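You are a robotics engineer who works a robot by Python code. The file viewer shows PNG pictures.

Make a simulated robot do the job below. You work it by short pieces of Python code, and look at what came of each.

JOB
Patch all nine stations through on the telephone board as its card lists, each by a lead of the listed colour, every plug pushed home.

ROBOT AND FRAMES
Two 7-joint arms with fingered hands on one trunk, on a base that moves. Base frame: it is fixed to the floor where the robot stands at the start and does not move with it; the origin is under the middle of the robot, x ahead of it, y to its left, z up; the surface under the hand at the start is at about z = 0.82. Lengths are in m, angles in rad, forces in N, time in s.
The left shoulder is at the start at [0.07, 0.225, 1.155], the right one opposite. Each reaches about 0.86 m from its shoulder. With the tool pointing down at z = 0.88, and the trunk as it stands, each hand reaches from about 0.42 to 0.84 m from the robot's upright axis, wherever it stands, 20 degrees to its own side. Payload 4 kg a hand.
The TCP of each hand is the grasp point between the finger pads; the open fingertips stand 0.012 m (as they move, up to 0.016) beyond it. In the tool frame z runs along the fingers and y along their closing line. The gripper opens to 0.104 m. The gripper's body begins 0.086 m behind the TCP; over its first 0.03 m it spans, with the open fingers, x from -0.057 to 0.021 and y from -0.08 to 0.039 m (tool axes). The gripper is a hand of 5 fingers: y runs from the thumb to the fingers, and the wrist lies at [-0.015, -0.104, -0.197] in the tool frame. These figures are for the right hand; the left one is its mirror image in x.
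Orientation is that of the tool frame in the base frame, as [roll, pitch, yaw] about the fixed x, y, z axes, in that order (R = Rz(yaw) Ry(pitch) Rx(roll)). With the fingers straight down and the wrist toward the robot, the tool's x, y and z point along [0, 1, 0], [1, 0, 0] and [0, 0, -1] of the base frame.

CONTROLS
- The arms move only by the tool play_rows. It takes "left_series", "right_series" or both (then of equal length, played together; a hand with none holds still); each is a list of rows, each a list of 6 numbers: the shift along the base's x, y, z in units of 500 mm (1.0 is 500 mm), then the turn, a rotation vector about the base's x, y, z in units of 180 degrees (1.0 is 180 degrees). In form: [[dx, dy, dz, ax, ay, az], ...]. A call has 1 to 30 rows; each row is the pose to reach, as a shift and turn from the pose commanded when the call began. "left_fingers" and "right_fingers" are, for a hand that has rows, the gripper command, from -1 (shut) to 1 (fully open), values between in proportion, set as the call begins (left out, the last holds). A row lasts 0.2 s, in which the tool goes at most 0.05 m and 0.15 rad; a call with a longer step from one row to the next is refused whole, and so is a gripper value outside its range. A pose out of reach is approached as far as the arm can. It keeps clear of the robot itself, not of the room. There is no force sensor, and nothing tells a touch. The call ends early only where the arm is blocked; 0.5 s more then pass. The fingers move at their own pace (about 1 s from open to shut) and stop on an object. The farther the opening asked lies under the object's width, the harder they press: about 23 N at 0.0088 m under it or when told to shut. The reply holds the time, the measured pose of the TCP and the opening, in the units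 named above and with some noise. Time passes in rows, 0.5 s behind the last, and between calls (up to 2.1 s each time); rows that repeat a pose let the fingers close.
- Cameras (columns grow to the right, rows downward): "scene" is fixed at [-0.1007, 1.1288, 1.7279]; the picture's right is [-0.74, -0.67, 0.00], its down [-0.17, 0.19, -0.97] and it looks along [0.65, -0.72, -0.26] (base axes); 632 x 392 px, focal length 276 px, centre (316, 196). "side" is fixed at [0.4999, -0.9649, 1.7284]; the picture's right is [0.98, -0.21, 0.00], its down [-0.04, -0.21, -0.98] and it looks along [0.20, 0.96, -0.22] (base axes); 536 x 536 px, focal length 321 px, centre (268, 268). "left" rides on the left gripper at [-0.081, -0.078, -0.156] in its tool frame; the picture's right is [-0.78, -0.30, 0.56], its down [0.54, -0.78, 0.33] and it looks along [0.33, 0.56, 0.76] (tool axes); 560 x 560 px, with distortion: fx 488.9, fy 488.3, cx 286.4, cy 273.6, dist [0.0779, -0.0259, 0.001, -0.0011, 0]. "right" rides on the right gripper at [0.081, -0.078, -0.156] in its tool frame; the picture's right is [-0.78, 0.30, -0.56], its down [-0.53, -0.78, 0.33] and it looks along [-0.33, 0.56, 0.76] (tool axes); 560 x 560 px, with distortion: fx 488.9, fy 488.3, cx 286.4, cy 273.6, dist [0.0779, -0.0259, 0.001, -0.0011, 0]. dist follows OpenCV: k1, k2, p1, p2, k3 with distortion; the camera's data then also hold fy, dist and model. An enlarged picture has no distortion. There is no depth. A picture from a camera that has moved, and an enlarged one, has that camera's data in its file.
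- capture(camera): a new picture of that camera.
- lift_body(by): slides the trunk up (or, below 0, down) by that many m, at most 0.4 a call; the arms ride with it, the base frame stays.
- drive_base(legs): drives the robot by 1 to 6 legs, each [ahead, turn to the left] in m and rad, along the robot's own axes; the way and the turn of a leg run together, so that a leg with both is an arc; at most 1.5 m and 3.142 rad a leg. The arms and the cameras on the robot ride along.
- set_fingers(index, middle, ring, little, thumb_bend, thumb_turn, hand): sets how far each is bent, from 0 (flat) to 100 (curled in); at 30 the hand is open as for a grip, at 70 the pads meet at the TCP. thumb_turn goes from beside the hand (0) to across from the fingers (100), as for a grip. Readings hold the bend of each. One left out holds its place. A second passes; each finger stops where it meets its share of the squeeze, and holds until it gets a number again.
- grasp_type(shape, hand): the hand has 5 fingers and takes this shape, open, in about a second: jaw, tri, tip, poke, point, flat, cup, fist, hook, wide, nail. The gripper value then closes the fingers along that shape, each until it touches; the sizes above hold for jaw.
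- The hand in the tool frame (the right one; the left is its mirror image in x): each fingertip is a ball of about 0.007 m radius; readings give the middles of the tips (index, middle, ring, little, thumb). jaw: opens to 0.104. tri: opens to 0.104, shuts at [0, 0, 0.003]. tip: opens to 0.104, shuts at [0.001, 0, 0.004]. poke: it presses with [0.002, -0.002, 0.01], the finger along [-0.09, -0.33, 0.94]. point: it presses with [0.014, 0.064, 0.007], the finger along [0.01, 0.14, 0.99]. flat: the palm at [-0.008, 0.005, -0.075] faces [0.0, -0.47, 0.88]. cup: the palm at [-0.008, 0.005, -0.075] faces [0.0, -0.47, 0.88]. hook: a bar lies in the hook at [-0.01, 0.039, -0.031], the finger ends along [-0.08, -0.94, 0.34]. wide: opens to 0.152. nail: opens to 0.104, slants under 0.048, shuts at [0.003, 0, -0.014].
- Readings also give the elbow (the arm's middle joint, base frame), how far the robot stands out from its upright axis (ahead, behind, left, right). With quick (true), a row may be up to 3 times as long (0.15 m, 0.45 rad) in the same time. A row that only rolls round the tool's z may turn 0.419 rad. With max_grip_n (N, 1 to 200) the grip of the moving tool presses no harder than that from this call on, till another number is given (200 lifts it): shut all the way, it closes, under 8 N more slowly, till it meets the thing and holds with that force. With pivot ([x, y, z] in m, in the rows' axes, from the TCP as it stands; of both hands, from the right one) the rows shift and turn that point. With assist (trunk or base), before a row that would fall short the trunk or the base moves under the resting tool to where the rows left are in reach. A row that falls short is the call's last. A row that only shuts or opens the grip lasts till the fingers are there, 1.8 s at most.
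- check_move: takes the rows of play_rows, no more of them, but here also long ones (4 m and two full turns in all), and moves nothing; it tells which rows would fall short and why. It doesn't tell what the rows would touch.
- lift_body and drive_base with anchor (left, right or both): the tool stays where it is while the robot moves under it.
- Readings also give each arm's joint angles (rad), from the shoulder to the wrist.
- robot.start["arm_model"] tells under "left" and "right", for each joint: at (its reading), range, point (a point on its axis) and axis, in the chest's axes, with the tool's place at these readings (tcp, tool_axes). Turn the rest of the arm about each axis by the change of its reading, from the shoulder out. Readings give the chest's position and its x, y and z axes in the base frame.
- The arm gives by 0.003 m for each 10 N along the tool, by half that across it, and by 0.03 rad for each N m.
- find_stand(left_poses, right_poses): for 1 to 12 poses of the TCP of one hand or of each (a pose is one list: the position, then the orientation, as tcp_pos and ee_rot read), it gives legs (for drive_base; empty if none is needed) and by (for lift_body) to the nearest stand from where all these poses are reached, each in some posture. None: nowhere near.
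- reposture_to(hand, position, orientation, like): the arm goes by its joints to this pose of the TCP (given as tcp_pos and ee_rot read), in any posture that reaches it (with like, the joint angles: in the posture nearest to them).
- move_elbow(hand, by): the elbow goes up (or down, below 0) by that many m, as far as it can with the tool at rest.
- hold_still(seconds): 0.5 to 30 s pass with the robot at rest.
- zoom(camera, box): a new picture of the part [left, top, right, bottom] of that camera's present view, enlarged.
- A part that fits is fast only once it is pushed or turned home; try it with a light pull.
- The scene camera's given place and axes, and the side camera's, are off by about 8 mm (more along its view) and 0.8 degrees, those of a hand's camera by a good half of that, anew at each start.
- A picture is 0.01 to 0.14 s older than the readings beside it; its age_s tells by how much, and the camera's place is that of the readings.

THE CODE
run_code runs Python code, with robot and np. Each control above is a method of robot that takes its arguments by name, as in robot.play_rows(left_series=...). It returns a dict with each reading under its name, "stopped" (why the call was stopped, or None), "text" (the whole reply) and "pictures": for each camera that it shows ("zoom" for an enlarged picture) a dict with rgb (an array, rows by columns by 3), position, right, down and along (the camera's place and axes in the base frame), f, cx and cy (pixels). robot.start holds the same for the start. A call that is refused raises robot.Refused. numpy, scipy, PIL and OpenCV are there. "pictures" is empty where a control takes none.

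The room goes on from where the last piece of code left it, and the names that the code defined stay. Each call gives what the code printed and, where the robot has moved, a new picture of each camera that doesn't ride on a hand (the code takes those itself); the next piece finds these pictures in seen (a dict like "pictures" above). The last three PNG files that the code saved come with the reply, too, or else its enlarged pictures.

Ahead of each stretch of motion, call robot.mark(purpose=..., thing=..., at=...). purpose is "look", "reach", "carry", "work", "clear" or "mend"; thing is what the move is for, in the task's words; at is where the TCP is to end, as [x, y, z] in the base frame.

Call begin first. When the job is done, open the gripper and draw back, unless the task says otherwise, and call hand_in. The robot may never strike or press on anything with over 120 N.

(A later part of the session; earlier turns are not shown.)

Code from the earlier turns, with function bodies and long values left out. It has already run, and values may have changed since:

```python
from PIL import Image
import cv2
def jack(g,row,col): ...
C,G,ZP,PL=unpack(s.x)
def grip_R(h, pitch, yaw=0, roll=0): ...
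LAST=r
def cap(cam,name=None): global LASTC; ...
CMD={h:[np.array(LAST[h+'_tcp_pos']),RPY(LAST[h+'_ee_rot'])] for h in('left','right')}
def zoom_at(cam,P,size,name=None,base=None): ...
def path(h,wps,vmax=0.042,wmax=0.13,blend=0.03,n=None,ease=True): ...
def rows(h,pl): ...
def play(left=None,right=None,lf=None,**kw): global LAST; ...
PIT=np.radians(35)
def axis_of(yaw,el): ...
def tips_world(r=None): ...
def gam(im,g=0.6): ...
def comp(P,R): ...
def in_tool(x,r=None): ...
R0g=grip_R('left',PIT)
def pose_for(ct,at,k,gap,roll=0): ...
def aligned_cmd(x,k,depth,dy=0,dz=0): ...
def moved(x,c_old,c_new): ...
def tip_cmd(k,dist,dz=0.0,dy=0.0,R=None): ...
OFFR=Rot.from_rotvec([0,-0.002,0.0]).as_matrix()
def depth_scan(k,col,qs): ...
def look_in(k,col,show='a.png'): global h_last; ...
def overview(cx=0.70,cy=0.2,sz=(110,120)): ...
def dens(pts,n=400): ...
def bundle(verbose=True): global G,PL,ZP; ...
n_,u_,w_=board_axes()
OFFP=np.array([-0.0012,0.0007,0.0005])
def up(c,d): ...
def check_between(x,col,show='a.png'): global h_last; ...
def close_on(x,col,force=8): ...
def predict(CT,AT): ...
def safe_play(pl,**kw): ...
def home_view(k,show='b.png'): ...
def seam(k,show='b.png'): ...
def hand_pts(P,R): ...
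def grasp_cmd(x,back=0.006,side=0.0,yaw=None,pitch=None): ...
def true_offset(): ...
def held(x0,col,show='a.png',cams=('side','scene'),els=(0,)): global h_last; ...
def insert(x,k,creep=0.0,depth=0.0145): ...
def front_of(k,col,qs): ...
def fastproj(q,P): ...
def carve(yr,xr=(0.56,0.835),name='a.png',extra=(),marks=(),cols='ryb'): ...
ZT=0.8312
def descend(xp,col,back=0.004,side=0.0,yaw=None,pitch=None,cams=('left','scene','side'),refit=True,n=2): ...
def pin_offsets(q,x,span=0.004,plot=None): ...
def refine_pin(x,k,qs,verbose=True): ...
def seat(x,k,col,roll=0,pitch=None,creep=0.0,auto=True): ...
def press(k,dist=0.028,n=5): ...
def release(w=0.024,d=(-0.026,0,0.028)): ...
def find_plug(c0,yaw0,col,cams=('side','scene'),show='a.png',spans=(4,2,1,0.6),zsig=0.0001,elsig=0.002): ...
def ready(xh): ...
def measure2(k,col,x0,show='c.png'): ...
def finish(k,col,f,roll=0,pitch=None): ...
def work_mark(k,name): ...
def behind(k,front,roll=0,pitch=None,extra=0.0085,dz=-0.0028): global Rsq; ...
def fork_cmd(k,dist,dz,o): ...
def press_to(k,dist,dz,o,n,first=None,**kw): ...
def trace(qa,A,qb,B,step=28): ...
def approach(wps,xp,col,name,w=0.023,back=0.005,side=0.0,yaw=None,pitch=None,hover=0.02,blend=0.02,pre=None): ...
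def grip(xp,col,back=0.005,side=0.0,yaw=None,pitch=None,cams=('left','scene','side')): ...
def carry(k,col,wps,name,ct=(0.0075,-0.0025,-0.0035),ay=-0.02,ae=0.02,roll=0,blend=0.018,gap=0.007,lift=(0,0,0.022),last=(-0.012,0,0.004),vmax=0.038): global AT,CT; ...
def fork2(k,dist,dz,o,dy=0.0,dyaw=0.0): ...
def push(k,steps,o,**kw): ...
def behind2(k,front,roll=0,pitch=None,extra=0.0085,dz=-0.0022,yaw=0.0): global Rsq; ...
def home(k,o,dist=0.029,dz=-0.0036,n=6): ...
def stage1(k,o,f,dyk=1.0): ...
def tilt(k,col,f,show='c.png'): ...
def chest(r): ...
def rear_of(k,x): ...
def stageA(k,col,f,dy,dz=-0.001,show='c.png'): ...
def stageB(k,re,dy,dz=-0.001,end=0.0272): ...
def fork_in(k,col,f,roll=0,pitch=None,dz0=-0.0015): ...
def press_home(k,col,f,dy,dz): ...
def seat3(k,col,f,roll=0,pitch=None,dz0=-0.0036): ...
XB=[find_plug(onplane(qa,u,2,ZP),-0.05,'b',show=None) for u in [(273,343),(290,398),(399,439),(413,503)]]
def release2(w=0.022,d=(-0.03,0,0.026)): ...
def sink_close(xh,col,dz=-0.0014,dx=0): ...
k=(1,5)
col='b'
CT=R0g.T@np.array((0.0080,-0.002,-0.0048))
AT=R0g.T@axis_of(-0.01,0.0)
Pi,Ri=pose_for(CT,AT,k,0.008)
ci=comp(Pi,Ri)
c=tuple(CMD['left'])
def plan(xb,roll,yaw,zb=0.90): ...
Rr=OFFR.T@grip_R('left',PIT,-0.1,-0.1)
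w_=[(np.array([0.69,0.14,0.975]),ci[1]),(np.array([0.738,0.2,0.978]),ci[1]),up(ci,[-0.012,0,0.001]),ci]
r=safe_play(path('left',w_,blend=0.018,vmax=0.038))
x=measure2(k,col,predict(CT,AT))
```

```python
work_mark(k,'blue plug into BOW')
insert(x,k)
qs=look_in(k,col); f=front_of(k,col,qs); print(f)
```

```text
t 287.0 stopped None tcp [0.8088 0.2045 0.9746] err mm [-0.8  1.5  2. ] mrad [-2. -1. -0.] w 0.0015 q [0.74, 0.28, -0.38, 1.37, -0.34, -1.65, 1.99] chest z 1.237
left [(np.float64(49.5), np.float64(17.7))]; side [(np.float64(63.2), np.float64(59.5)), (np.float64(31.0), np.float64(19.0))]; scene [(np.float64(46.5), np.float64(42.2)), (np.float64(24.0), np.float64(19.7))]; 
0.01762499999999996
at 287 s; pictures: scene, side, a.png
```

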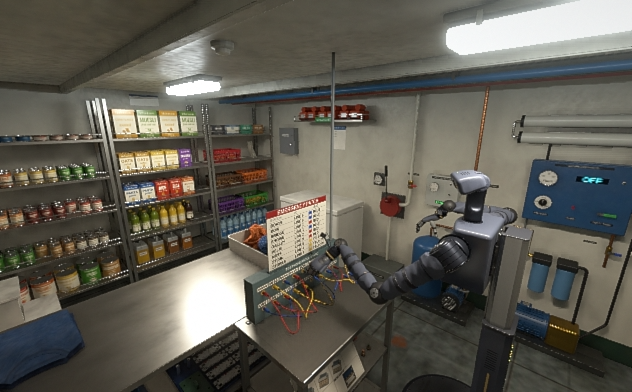

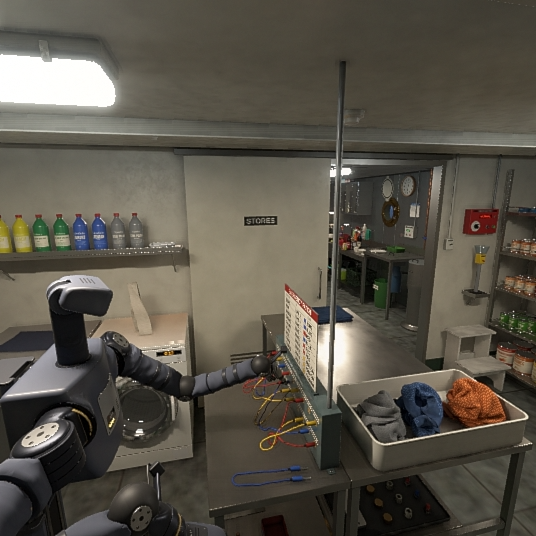

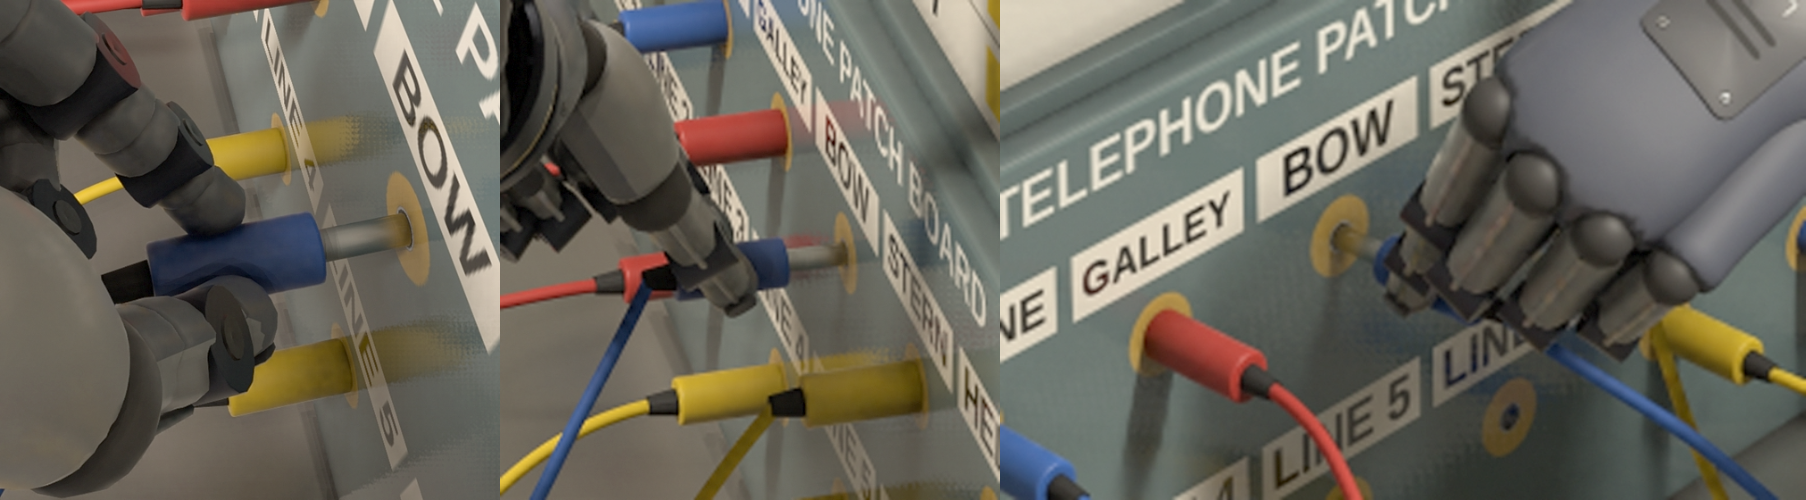

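```python
re,mid,ok=seat3(k,col,f-0.0002,dz0=-0.0038)
oa,ob=overview(0.70,0.02,(110,110))
```

```text
t 288.9 stopped None tcp [0.7893 0.2046 0.9653] err mm [1.  2.  0.6] mrad [-1.  1.  2.] w 0.0162 q [0.68, 0.34, -0.38, 1.49, -0.27, -1.66, 1.92] chest z 1.2351
pnp [(1, 3), (1, 5)] [-0.8 -2.7 -0.8 -0.5  1.  -0.8] res px 0.1
offset [-0.3  0.9  0.6] OFFP [-1.2  0.7  0.5] true tip mid [-58.2  -0.   -4.2]
pnp [(1, 5), (1, 3), (1, 3)] [-0.8 -2.8 -0.9 -0.5  1.  -0.9] res px 0.1
plug [0.8133 0.2023 0.9657] yaw 0.022 el 0.013 sd mm [0.03 0.02 0.04] [0.001 0.002] n [73, 77, 48] inl 155 
tip rel jack mm (in,left,up) [11.82  0.03 -0.12] yaw 0.012 el 0.013
rear [-50.16  -0.72  -0.91]; front [-18.17  -0.34  -0.5 ]; mouth [-0.25 -0.12 -0.27]; 
fork rel plug rear mm [-8.   0.7 -3.3]
dy,dz -1.2 -2.5
t 291.0 stopped None tcp [0.7956 0.2048 0.9655] err mm [-6.1  3.3 -0.5] mrad [3. 9. 5.] w 0.0 q [0.7, 0.32, -0.38, 1.44, -0.27, -1.64, 1.92] chest z 1.2356
defl [-4.9  2.6 -1. ] tips [[-47.8, 8.5, -3.8], [-51.2, -4.3, -4.1]]
pnp [(1, 5)] [ 0.5 -1.3  0.  -0.6 -0.2  0.2] res px 0.0
plug [0.819  0.2034 0.968 ] yaw -0.005 el -0.041 sd mm [0.03 0.02 0.04] [0.002 0.003] n [71, 73, 54] inl 145 
tip rel jack mm (in,left,up) [17.56 -0.09 -0.28] yaw -0.015 el -0.041
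rear [-44.38   0.82   2.24]; front [-12.41   0.35   0.94]; mouth [0.28 0.16 0.42]; 
fork over plug mm -6.2 ok False
at 291 s; pictures: scene, side, c.png, a.png, b.png
```

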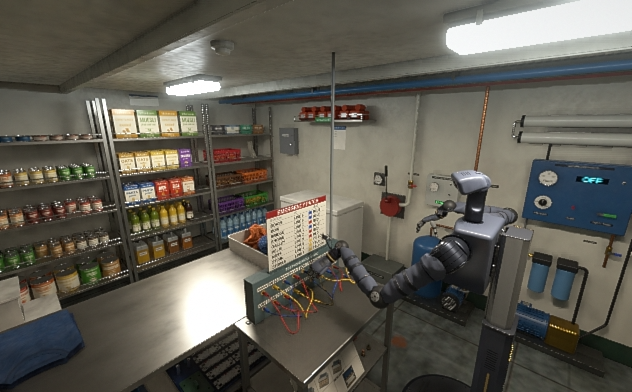

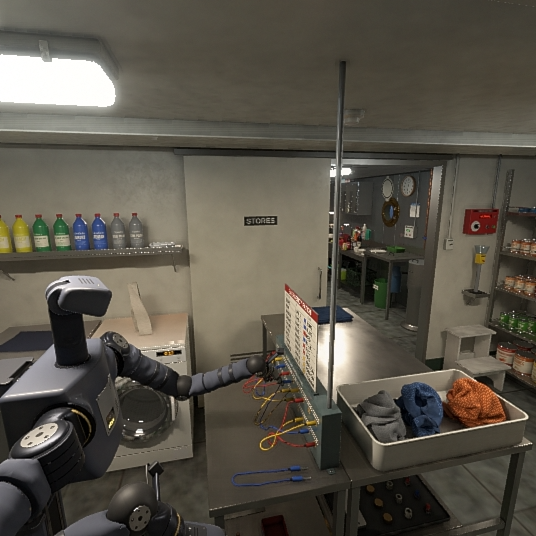

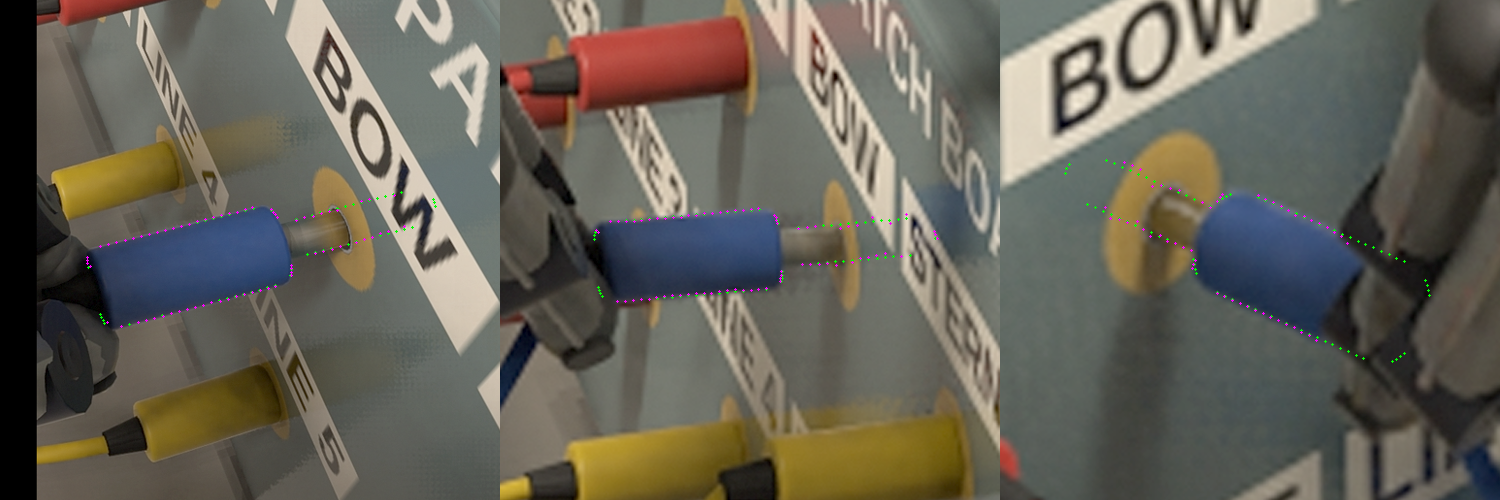

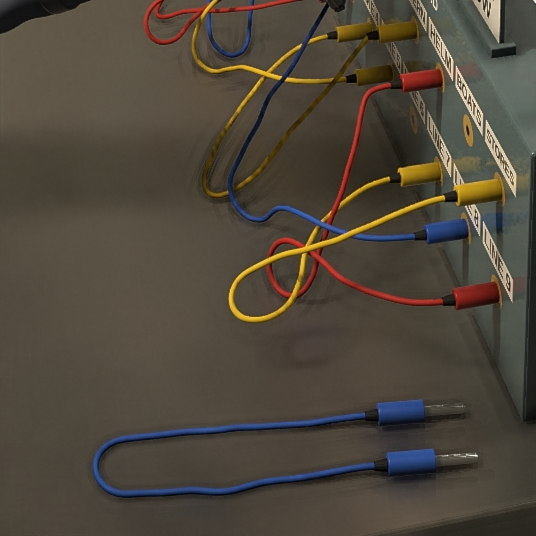

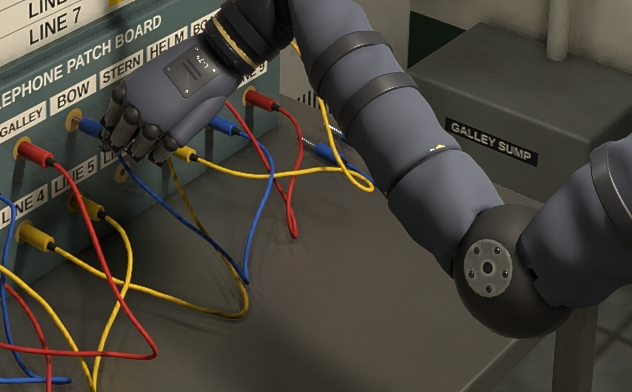

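```python
r=push(k,[(0.044,-0.0048,-0.002,0),(0.038,-0.005,-0.0025,0),(0.0325,-0.005,-0.0026,0)],OFFP)
t=tips_world()[[0,4]]-jack(G,*k)
if t[0,0]>-0.043: r=push(k,[(0.0268,-0.005,-0.0026,0)],OFFP)
seam(k,'c.png'); home_view(k,'b.png')
```

```text
t 292.1 stopped None tcp [0.8091 0.2034 0.9627] err mm [-4.6  3.1 -0.8] mrad [3. 8. 6.] w 0.0 q [0.73, 0.3, -0.39, 1.38, -0.28, -1.61, 1.92] chest z 1.2356
defl [-3.4  2.4 -1.3] tips [[-35.4, 6.3, -6.7], [-37.5, -5.1, -6.9]]
t 292.6 stopped None tcp [0.8098 0.2033 0.9637] err mm [-9.6  3.   0.2] mrad [ 2. 10.  8.] w 0.0 q [0.74, 0.3, -0.39, 1.35, -0.28, -1.61, 1.92] chest z 1.2357
defl [-8.4  2.3 -0.3] tips [[-34.7, 6.2, -5.7], [-36.7, -5.2, -5.9]]
px/mm 16.1
at 293 s; pictures: scene, side, c.png, b.png
```

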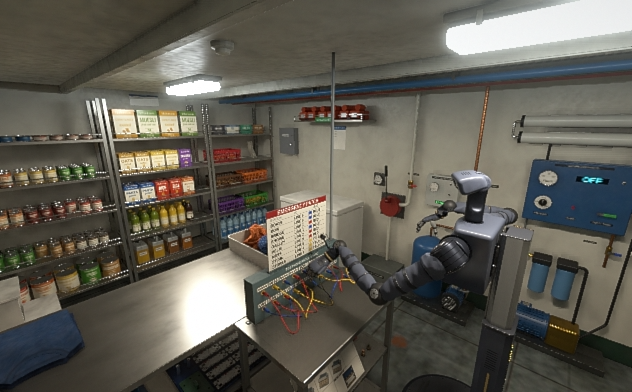

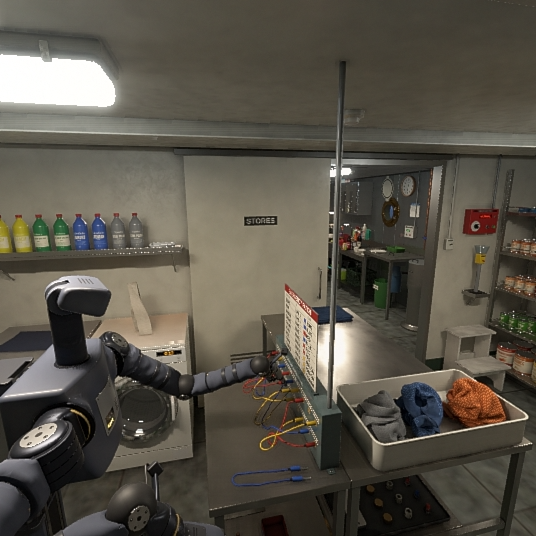

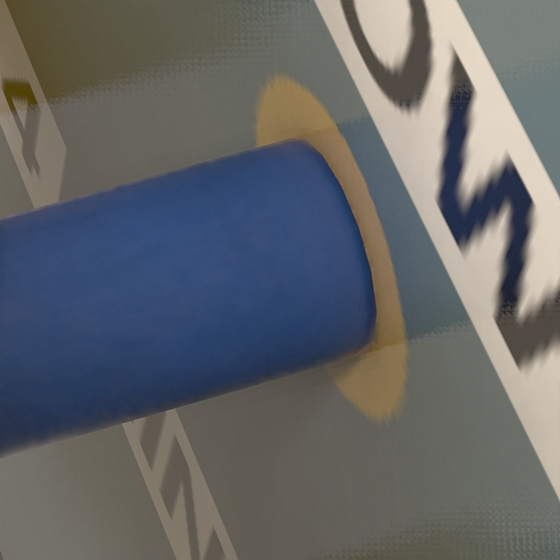

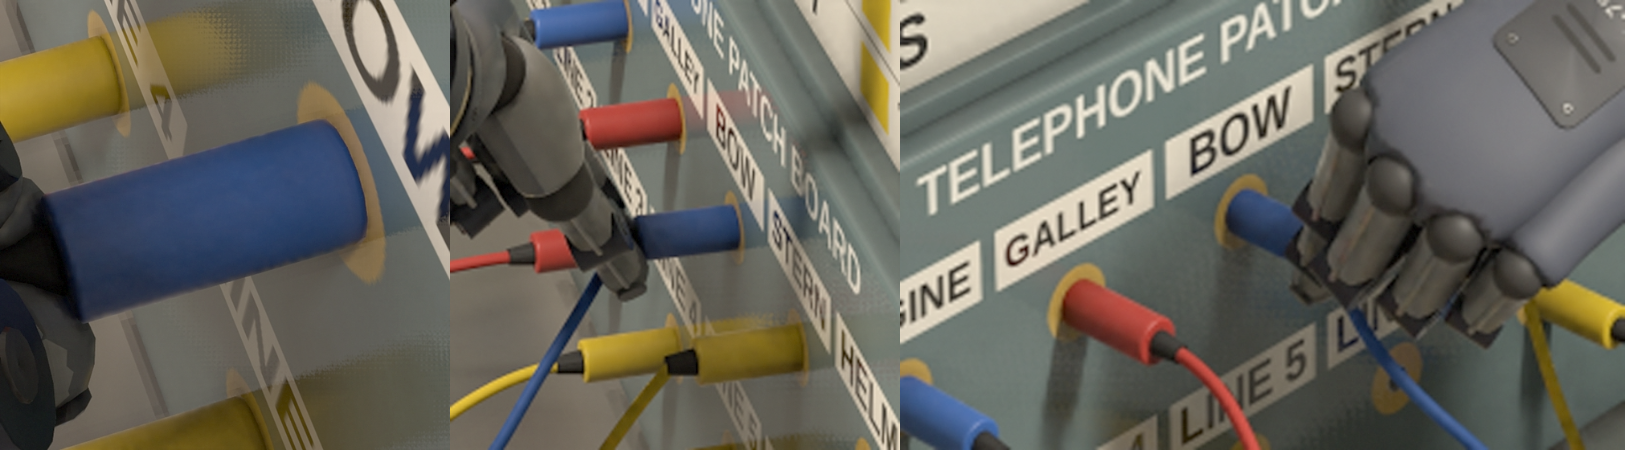

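```python
xp=find_plug(XB[3][:3],XB[3][3],'b',cams=('side',),show=None); xp=(xp+XB[3])/2
release2(0.022,d=(-0.036,-0.004,0.03))
Rr=OFFR.T@grip_R('left',PIT,-0.08,-0.15)
r=approach([(np.array([0.752,0.12,1.0]),CMD['left'][1]),(np.array([0.748,-0.04,0.99]),Rr),(np.array([0.75,-0.128,0.94]),Rr)],xp,'b','blue plug for BOATS',w=0.022,yaw=-0.10,back=0.005,pre=[(0.0,0,0.05)],hover=0.02)
oa,ob=overview(0.74,-0.09,(70,70))
xp2=find_plug(xp[:3],xp[3],'b',cams=('left','side'),show='c.png')
```

```text
plug [ 0.764  -0.1367  0.8291] yaw -0.130 el -0.001 sd mm [0.06 0.1  0.1 ] [0.003 0.002] n [81] inl 52 
t 293.9 stopped None tcp [0.7817 0.1976 0.9927] err mm [-1.7  1.3 -0.8] mrad [-1. -0. -4.] w 0.025 q [0.7, 0.33, -0.36, 1.56, -0.27, -1.74, 1.87] chest z 1.2351
t 296.8 stopped None tcp [ 0.7585 -0.1345  0.8507] err mm [0.6 1.2 0.2] mrad [ 2. -4. -2.] w 0.0247 q [0.95, -0.12, -1.32, 0.94, 0.06, -1.69, 2.7] chest z 1.2366
plug [ 0.7656 -0.1363  0.8286] yaw -0.118 el -0.015 sd mm [0.04 0.06 0.12] [0.002 0.005] n [67, 45] inl 89
at 297 s; pictures: scene, side, a.png, b.png, c.png
```

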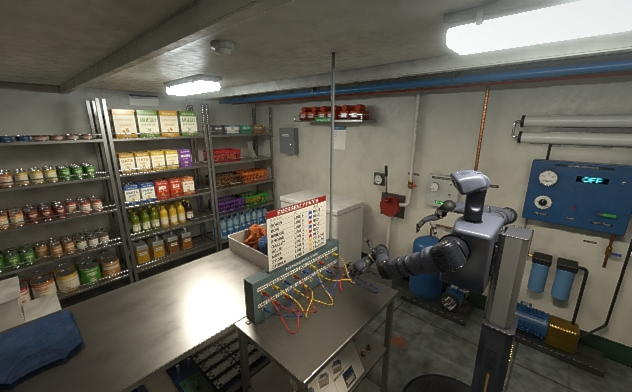

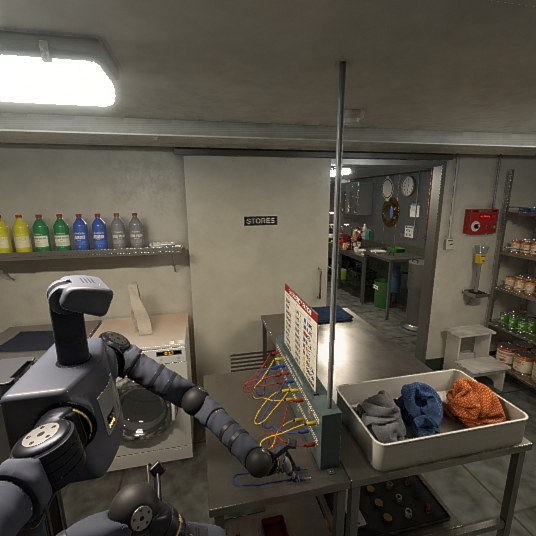

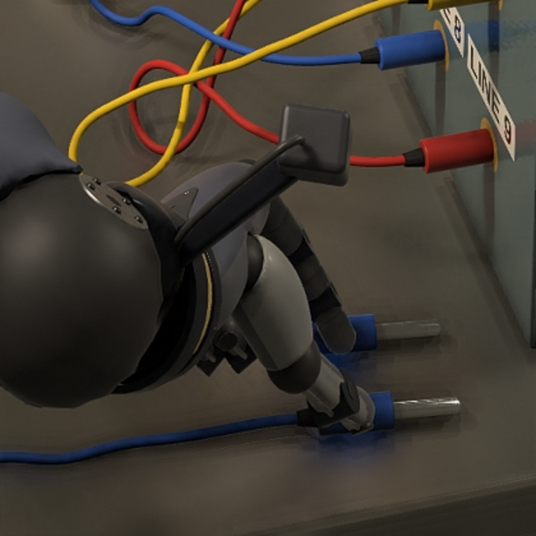

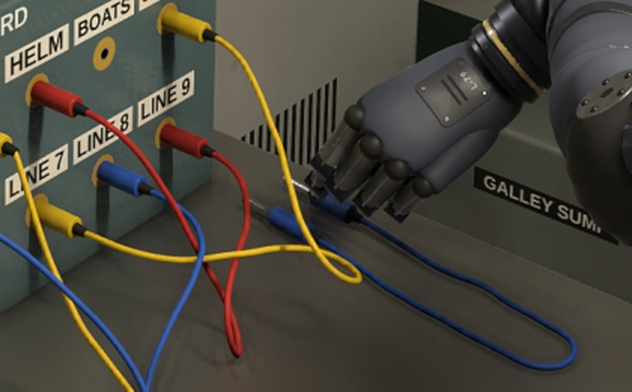

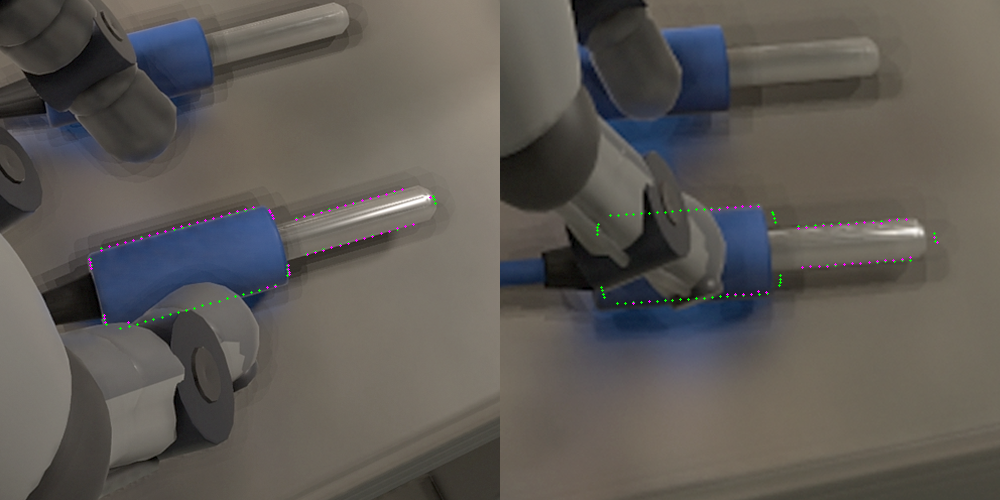

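```python
def grip2(xp,col,**kw):
    global ZT
    z0=ZT; ZT=z0-0.0007
    try: xp3,xh=descend(xp,col,refit=False,**kw)
    finally: ZT=z0
    dzz=-float(np.clip(LAST['left_tcp_pos'][2]-0.8312,0,0.0015)); cc=R0g@in_tool(xh)[0]
    if abs(cc[1])<0.0055 and LAST['left_tcp_pos'][2]<0.834 and 0.001<cc[0]<0.012:
        c=up(CMD['left'],[0,0,dzz]); r=play(left=[c]*3,lf=-1,max_grip_n=8); print(r['left_fingertips'][0],r['left_fingertips'][4]); return check_between(xh,col)
    print('NOT READY')
xh=grip2(xp2,'b',back=0.005,yaw=-0.10)
```

```text
pnp [(0, 8), (0, 9)] [ 0.3 -2.4  0.2 -0.7  0.5 -0.1] res px 0.2
offset [-0.6  1.3  0. ]
t 297.6 stopped None tcp [ 0.758  -0.1349  0.8324] err mm [-1.1  0.9  2.1] mrad [ 0. -6. -1.] w 0.0248 q [0.96, -0.13, -1.39, 0.88, 0.12, -1.64, 2.75] chest z 1.2347
[[ 0.7627 -0.1167  0.8294]
 [ 0.7581 -0.1543  0.8304]]
in hand (fwd,left,up mm from TCP) [ 7.46 -1.1  -2.81] axis [ 1.    -0.02  -0.005] tipmid [ 2.5 -0.4 -2.5]
t 298.7 stopped None tcp [ 0.7586 -0.1345  0.8315] err mm [-0.5  1.3  2.4] mrad [-1. -3. -2.] w 0.0175 q [0.96, -0.14, -1.39, 0.88, 0.12, -1.64, 2.75] chest z 1.2346
[-0.0013, 0.0123, 0.0036] [-0.0019, -0.0122, 0.002]
in hand (fwd,left,up mm from TCP) [ 6.4  -1.57 -2.31] axis [ 1.    -0.028 -0.002] tipmid [ 2.9  0.  -1.4]
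at 299 s; pictures: scene, side, a.png
```

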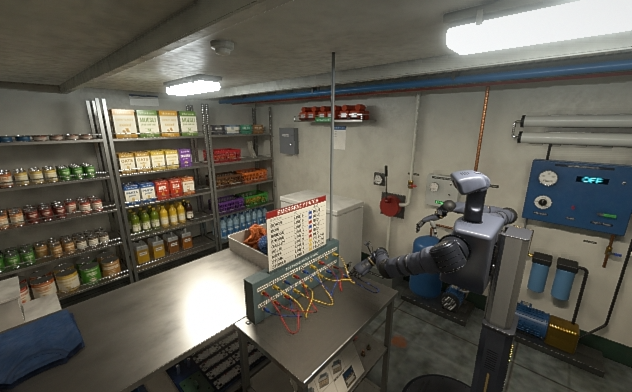

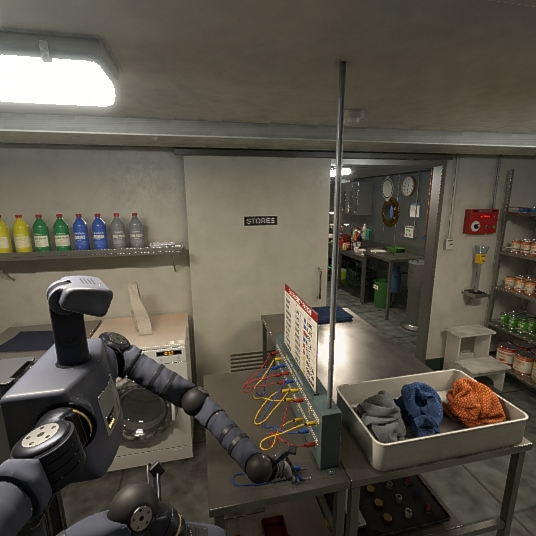

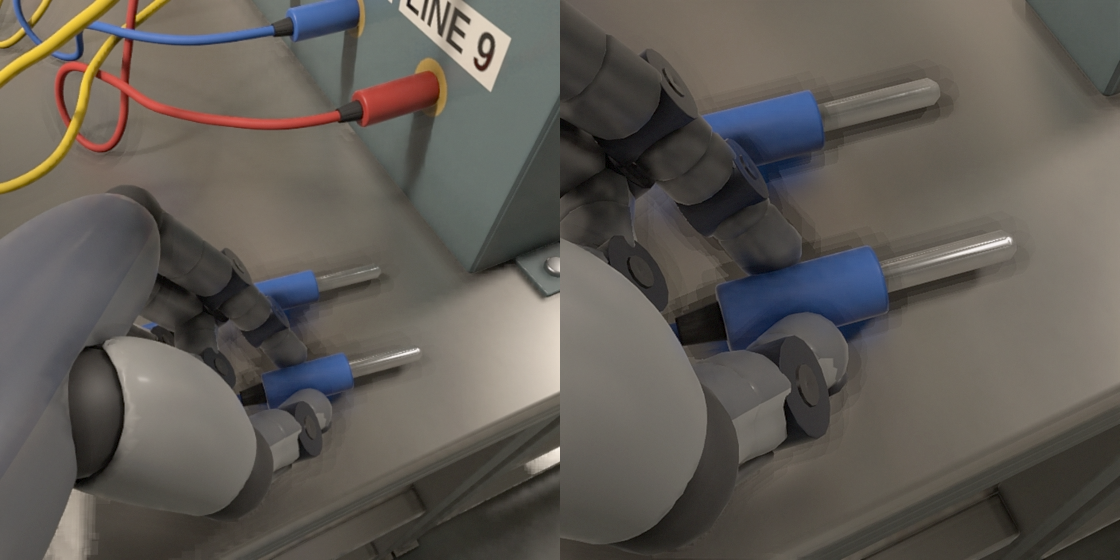

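```python
k=(1,8); col='b'
x=carry(k,col,[[0.745,-0.125,0.925],[0.73,-0.085,0.988],[0.742,0.0,0.985]],'blue plug to BOATS',ct=(0.006,-0.0018,-0.003),ay=-0.03,ae=0.02,roll=-0.18,lift=(0,0,0.022),last=(-0.012,0,0.002),gap=0.007)
oa,ob=overview(0.68,-0.03,(110,110))
```

```text
t 301.4 stopped None tcp [0.7906 0.0077 0.9671] err mm [-1.   1.7 -1.6] mrad [1. 0. 1.] w 0.0092 q [1.18, 0.3, -1.26, 1.35, 0.47, -1.8, 2.7] chest z 1.2353
11 [-0.0015, 0.0108, 0.0045] [-0.002, -0.0113, 0.0036]
pnp [(1, 8), (1, 8), (1, 8)] [-0.7 -1.   0.4 -0.4  0.3  0.1] res px 0.6
plug [0.7972 0.0037 0.9618] yaw 0.031 el 0.176 sd mm [0.03 0.04 0.07] [0.002 0.003] n [57, 54, 21] inl 102 
tip rel jack mm (in,left,up) [-6.91  0.04  3.39] yaw 0.021 el 0.176
pin refine mm [ 0.47 -1.16] [0.001 0.   ] res [-0.24 -0.3   0.13  0.42  0.51  0.96]
tip rel jack mm (in,left,up) [-6.92  0.52  2.24] yaw 0.022 el 0.176
pin refine mm [ 0.47 -1.11] [0.001 0.   ] res [-0.24 -0.3   0.14  0.38  0.5   0.95]
tip rel jack mm (in,left,up) [-6.91  0.55  2.23] yaw 0.022 el 0.175
in hand (fwd,left,up mm from TCP) [ 6.66 -2.6  -6.82] axis [ 0.98  -0.041  0.196] tipmid [ 3.8 -0.2 -2.3]
at 302 s; pictures: scene, side, c.png, a.png, b.png
```

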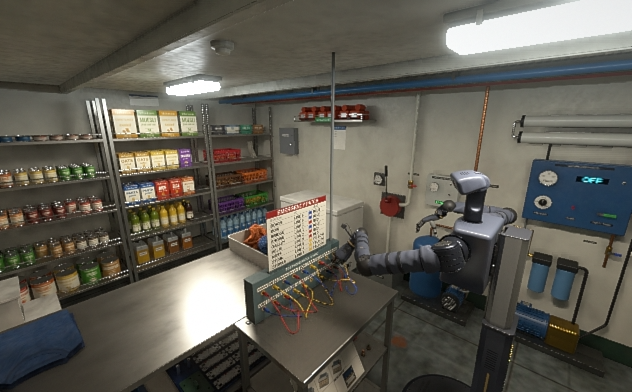

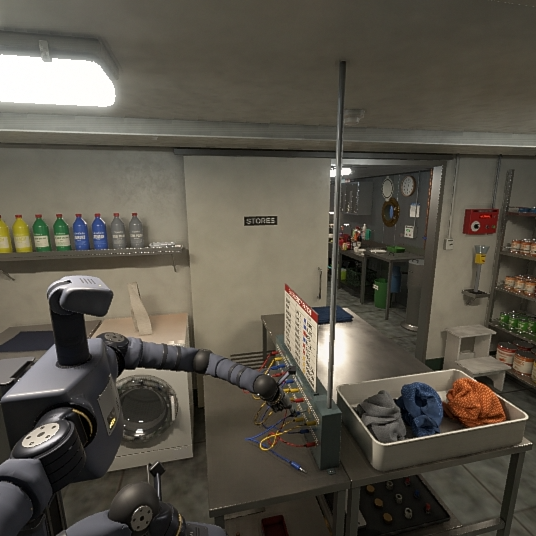

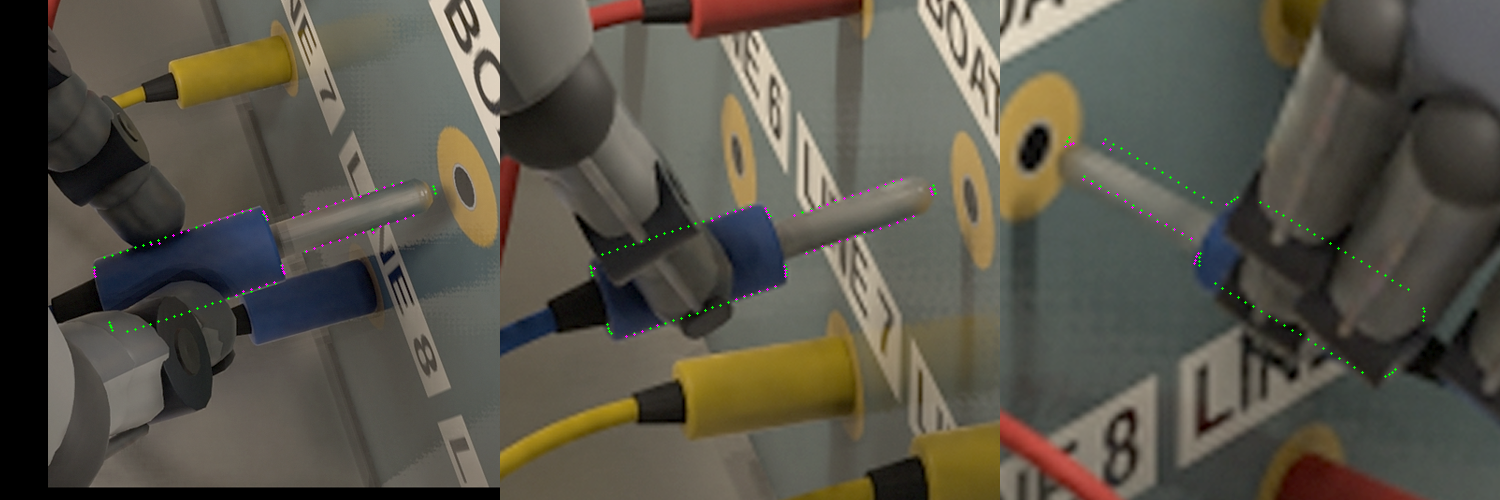

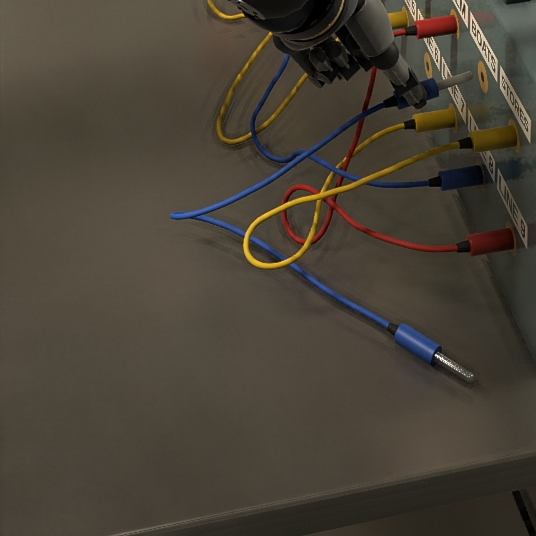

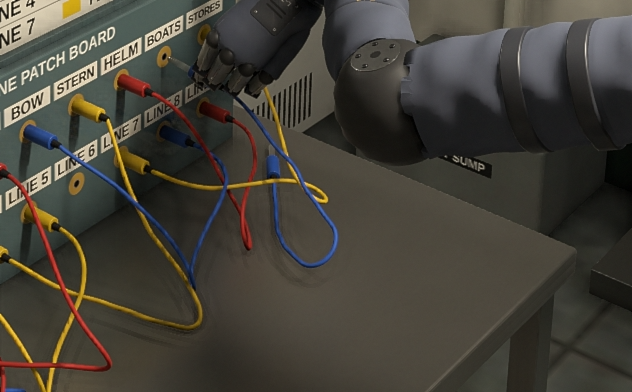

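```python
import inspect
x=measure2(k,col,x)
print(x)
c=aligned_cmd(x,k,-0.004)
print(c, CMD['left'][0])
```

```text
pnp [(1, 8), (1, 8), (1, 8)] [-0.7 -1.   0.3 -0.4  0.3  0.1] res px 0.5
plug [0.7972 0.0041 0.9614] yaw 0.067 el 0.146 sd mm [0.03 0.05 0.06] [0.002 0.002] n [60, 56, 27] inl 120 
tip rel jack mm (in,left,up) [-6.75  2.1   1.65] yaw 0.057 el 0.146
pin refine mm [-0.01 -0.22] [0.001 0.002] res [ 0.1   0.04 -0.27  0.06 -0.18 -0.07]
tip rel jack mm (in,left,up) [-6.77  2.11  1.45] yaw 0.058 el 0.148
pin refine mm [-0.01 -0.2 ] [0.001 0.002] res [ 0.1   0.04 -0.23  0.05 -0.21 -0.05]
tip rel jack mm (in,left,up) [-6.76  2.1   1.45] yaw 0.058 el 0.147
in hand (fwd,left,up mm from TCP) [ 6.65 -2.75 -6.34] axis [ 0.984 -0.001  0.176] tipmid [ 3.8 -0.2 -2.3]
[0.7972 0.0041 0.9612 0.0677 0.1468]
(array([0.7952, 0.0069, 0.9749]), array([[-0.9064, -0.0098,  0.4222],
       [-0.0832,  0.9843, -0.1558],
       [-0.4141, -0.1763, -0.893 ]])) [0.7916 0.006  0.9687]
at 302 s; pictures: c.png
```

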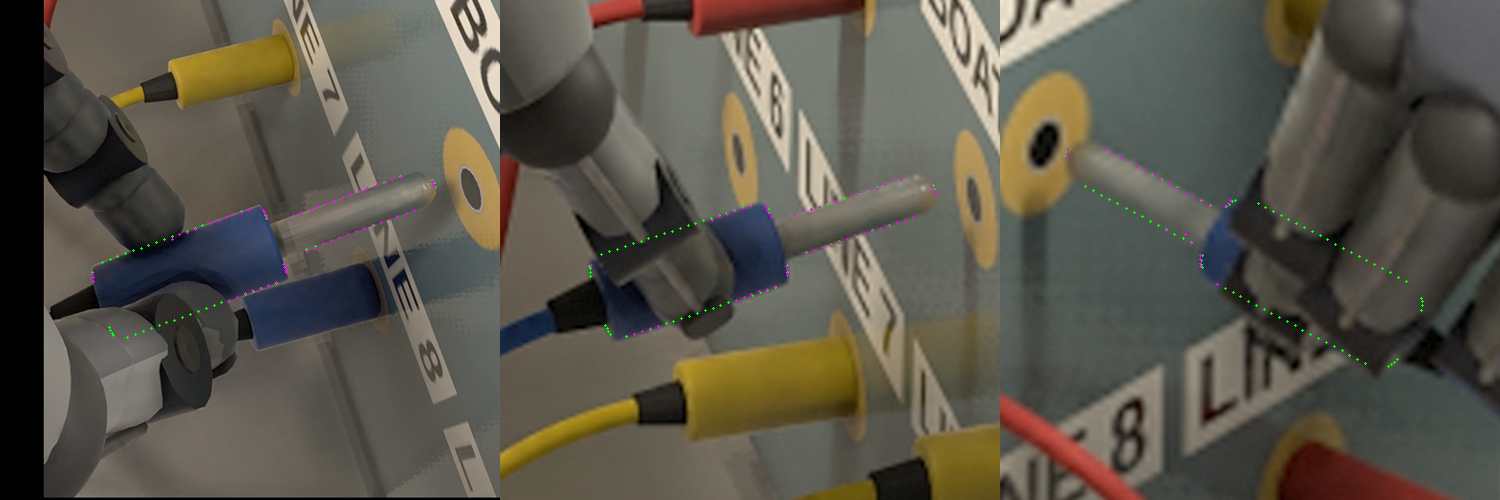

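```python
a=robot.capture(camera='side')['pictures']['side']; b=robot.capture(camera='scene')['pictures']['scene']
pa=zoom_at('side',np.array([0.8,0.0,1.03]),200,None,robot.start['pictures']['side']); pb=zoom_at('scene',np.array([0.8,0.0,1.03]),160,None,robot.start['pictures']['scene'])
Image.fromarray(np.hstack([cv2.resize(gam(q['rgb'],0.7),(int(750*q['rgb'].shape[1]/q['rgb'].shape[0]),750)) for q in (pa,pb)])).save('a.png')
print(robot.check_move(left_series=rows('left',[c,(c[0]+n_*0.0185,c[1])]))['text'])
```

```text
every row is in reach
left fingertips at the last pose, as now bent (base frame): [[0.816, 0.018, 0.97], [0.782, 0.013, 1.021], [0.764, 0.011, 1.021], [0.751, 0.01, 1.022], [0.817, -0.003, 0.975]]
at 302 s; pictures: scene, side, a.png
```

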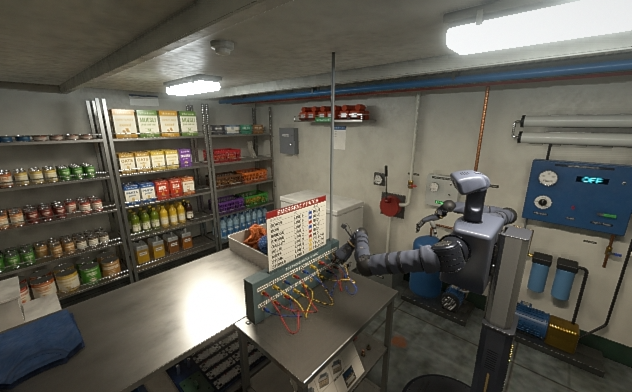

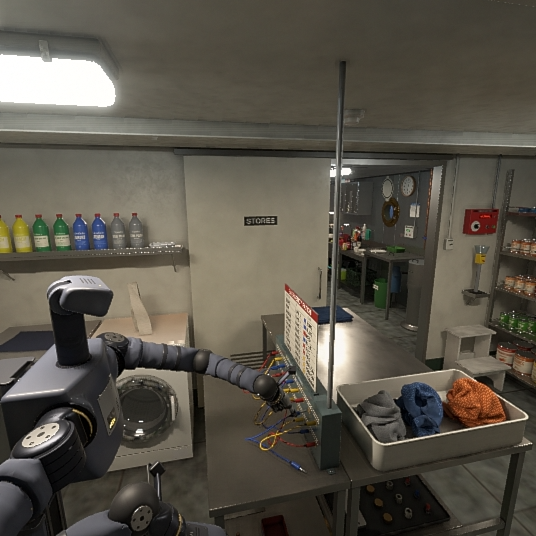

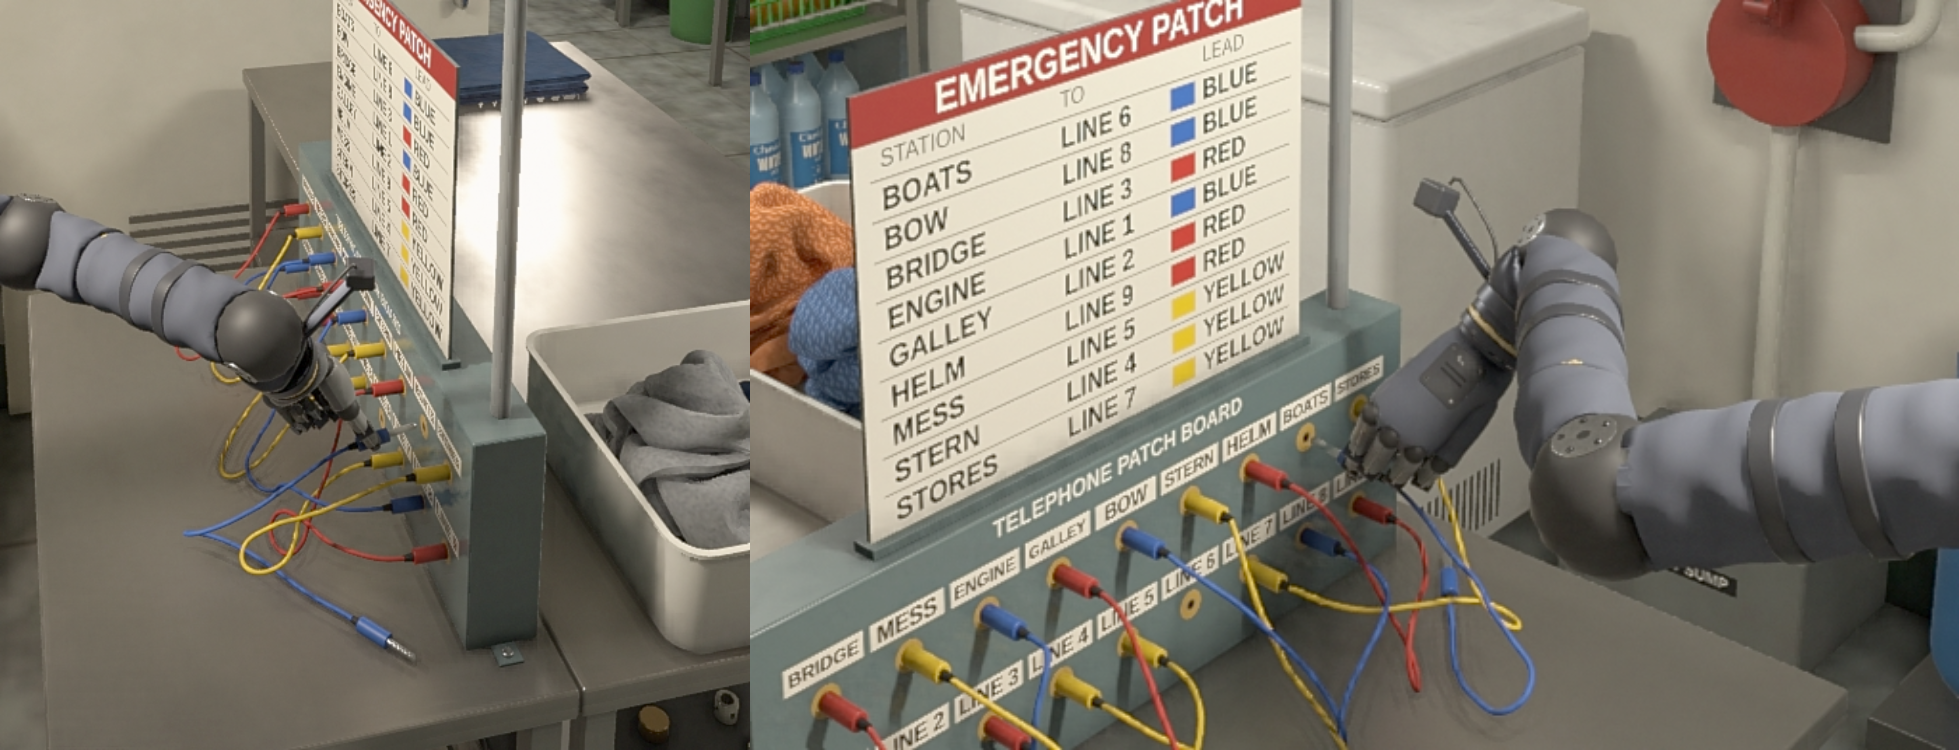

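```python
work_mark(k,'blue plug into BOATS')
old=tuple(CMD['left']); safe_play(path('left',[aligned_cmd(x,k,-0.004)],n=2))
x=measure2(k,col,moved(x,old,tuple(CMD['left'])))
```

```text
t 302.8 stopped None tcp [0.7953 0.0067 0.9748] err mm [ 0.1 -0.2 -0.1] mrad [-4.  2.  1.] w 0.0069 q [1.23, 0.28, -1.22, 1.24, 0.58, -1.82, 2.52] chest z 1.2353
pnp [(1, 8)] [-1.6 -1.2  0.6 -0.6  0.9  0.1] res px 0.0
plug [ 0.8033 -0.0018  0.9759] yaw 0.163 el -0.264 sd mm [0.32 0.07 0.5 ] [0.004 0.02 ] n [14, 11, 5] inl 19 
tip rel jack mm (in,left,up) [-2.25  0.31 -2.5 ] yaw 0.153 el -0.264
pin refine mm [-0.75 -0.12] [0. 0.] res [-0.04]
tip rel jack mm (in,left,up) [-2.25 -0.44 -2.62] yaw 0.153 el -0.264
pin refine mm [0.05 0.01] [-0. -0.] res [0.]
tip rel jack mm (in,left,up) [-2.31 -0.9  -2.66] yaw 0.130 el -0.300
in hand (fwd,left,up mm from TCP) [ 7.89 -9.01  2.39] axis [ 0.98   0.174 -0.096] tipmid [ 3.2  0.1 -2. ]
at 304 s; pictures: scene, side, c.png
```

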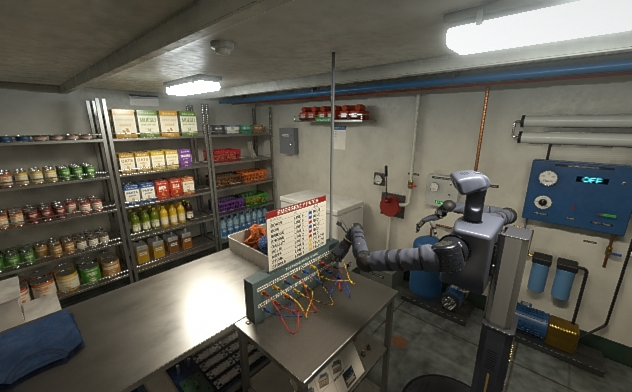

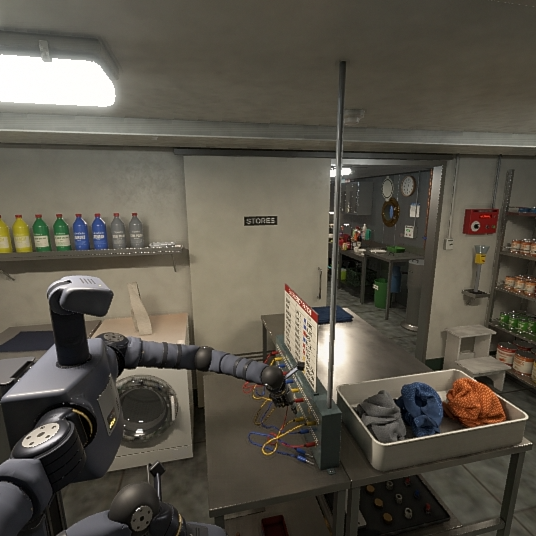

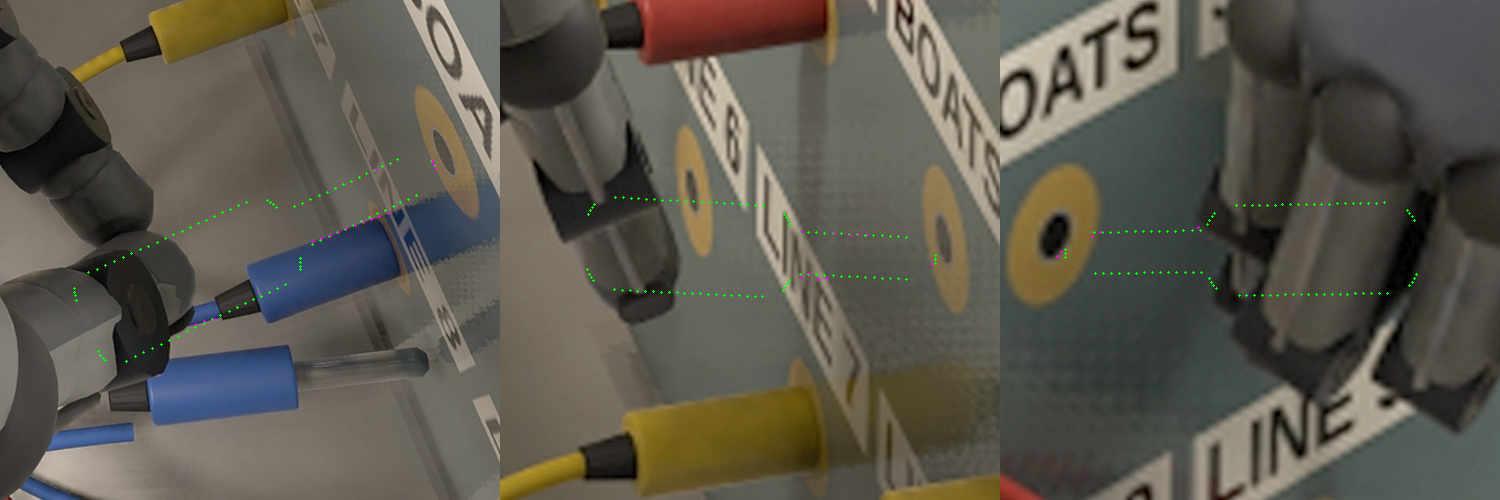

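```python
oa,ob=overview(0.75,0.0,(110,110))
h=cap('left'); Image.fromarray(gam(h['rgb'],0.7)).resize((1000,1000)).save('c.png')
```

```text
at 304 s; pictures: a.png, b.png, c.png
```

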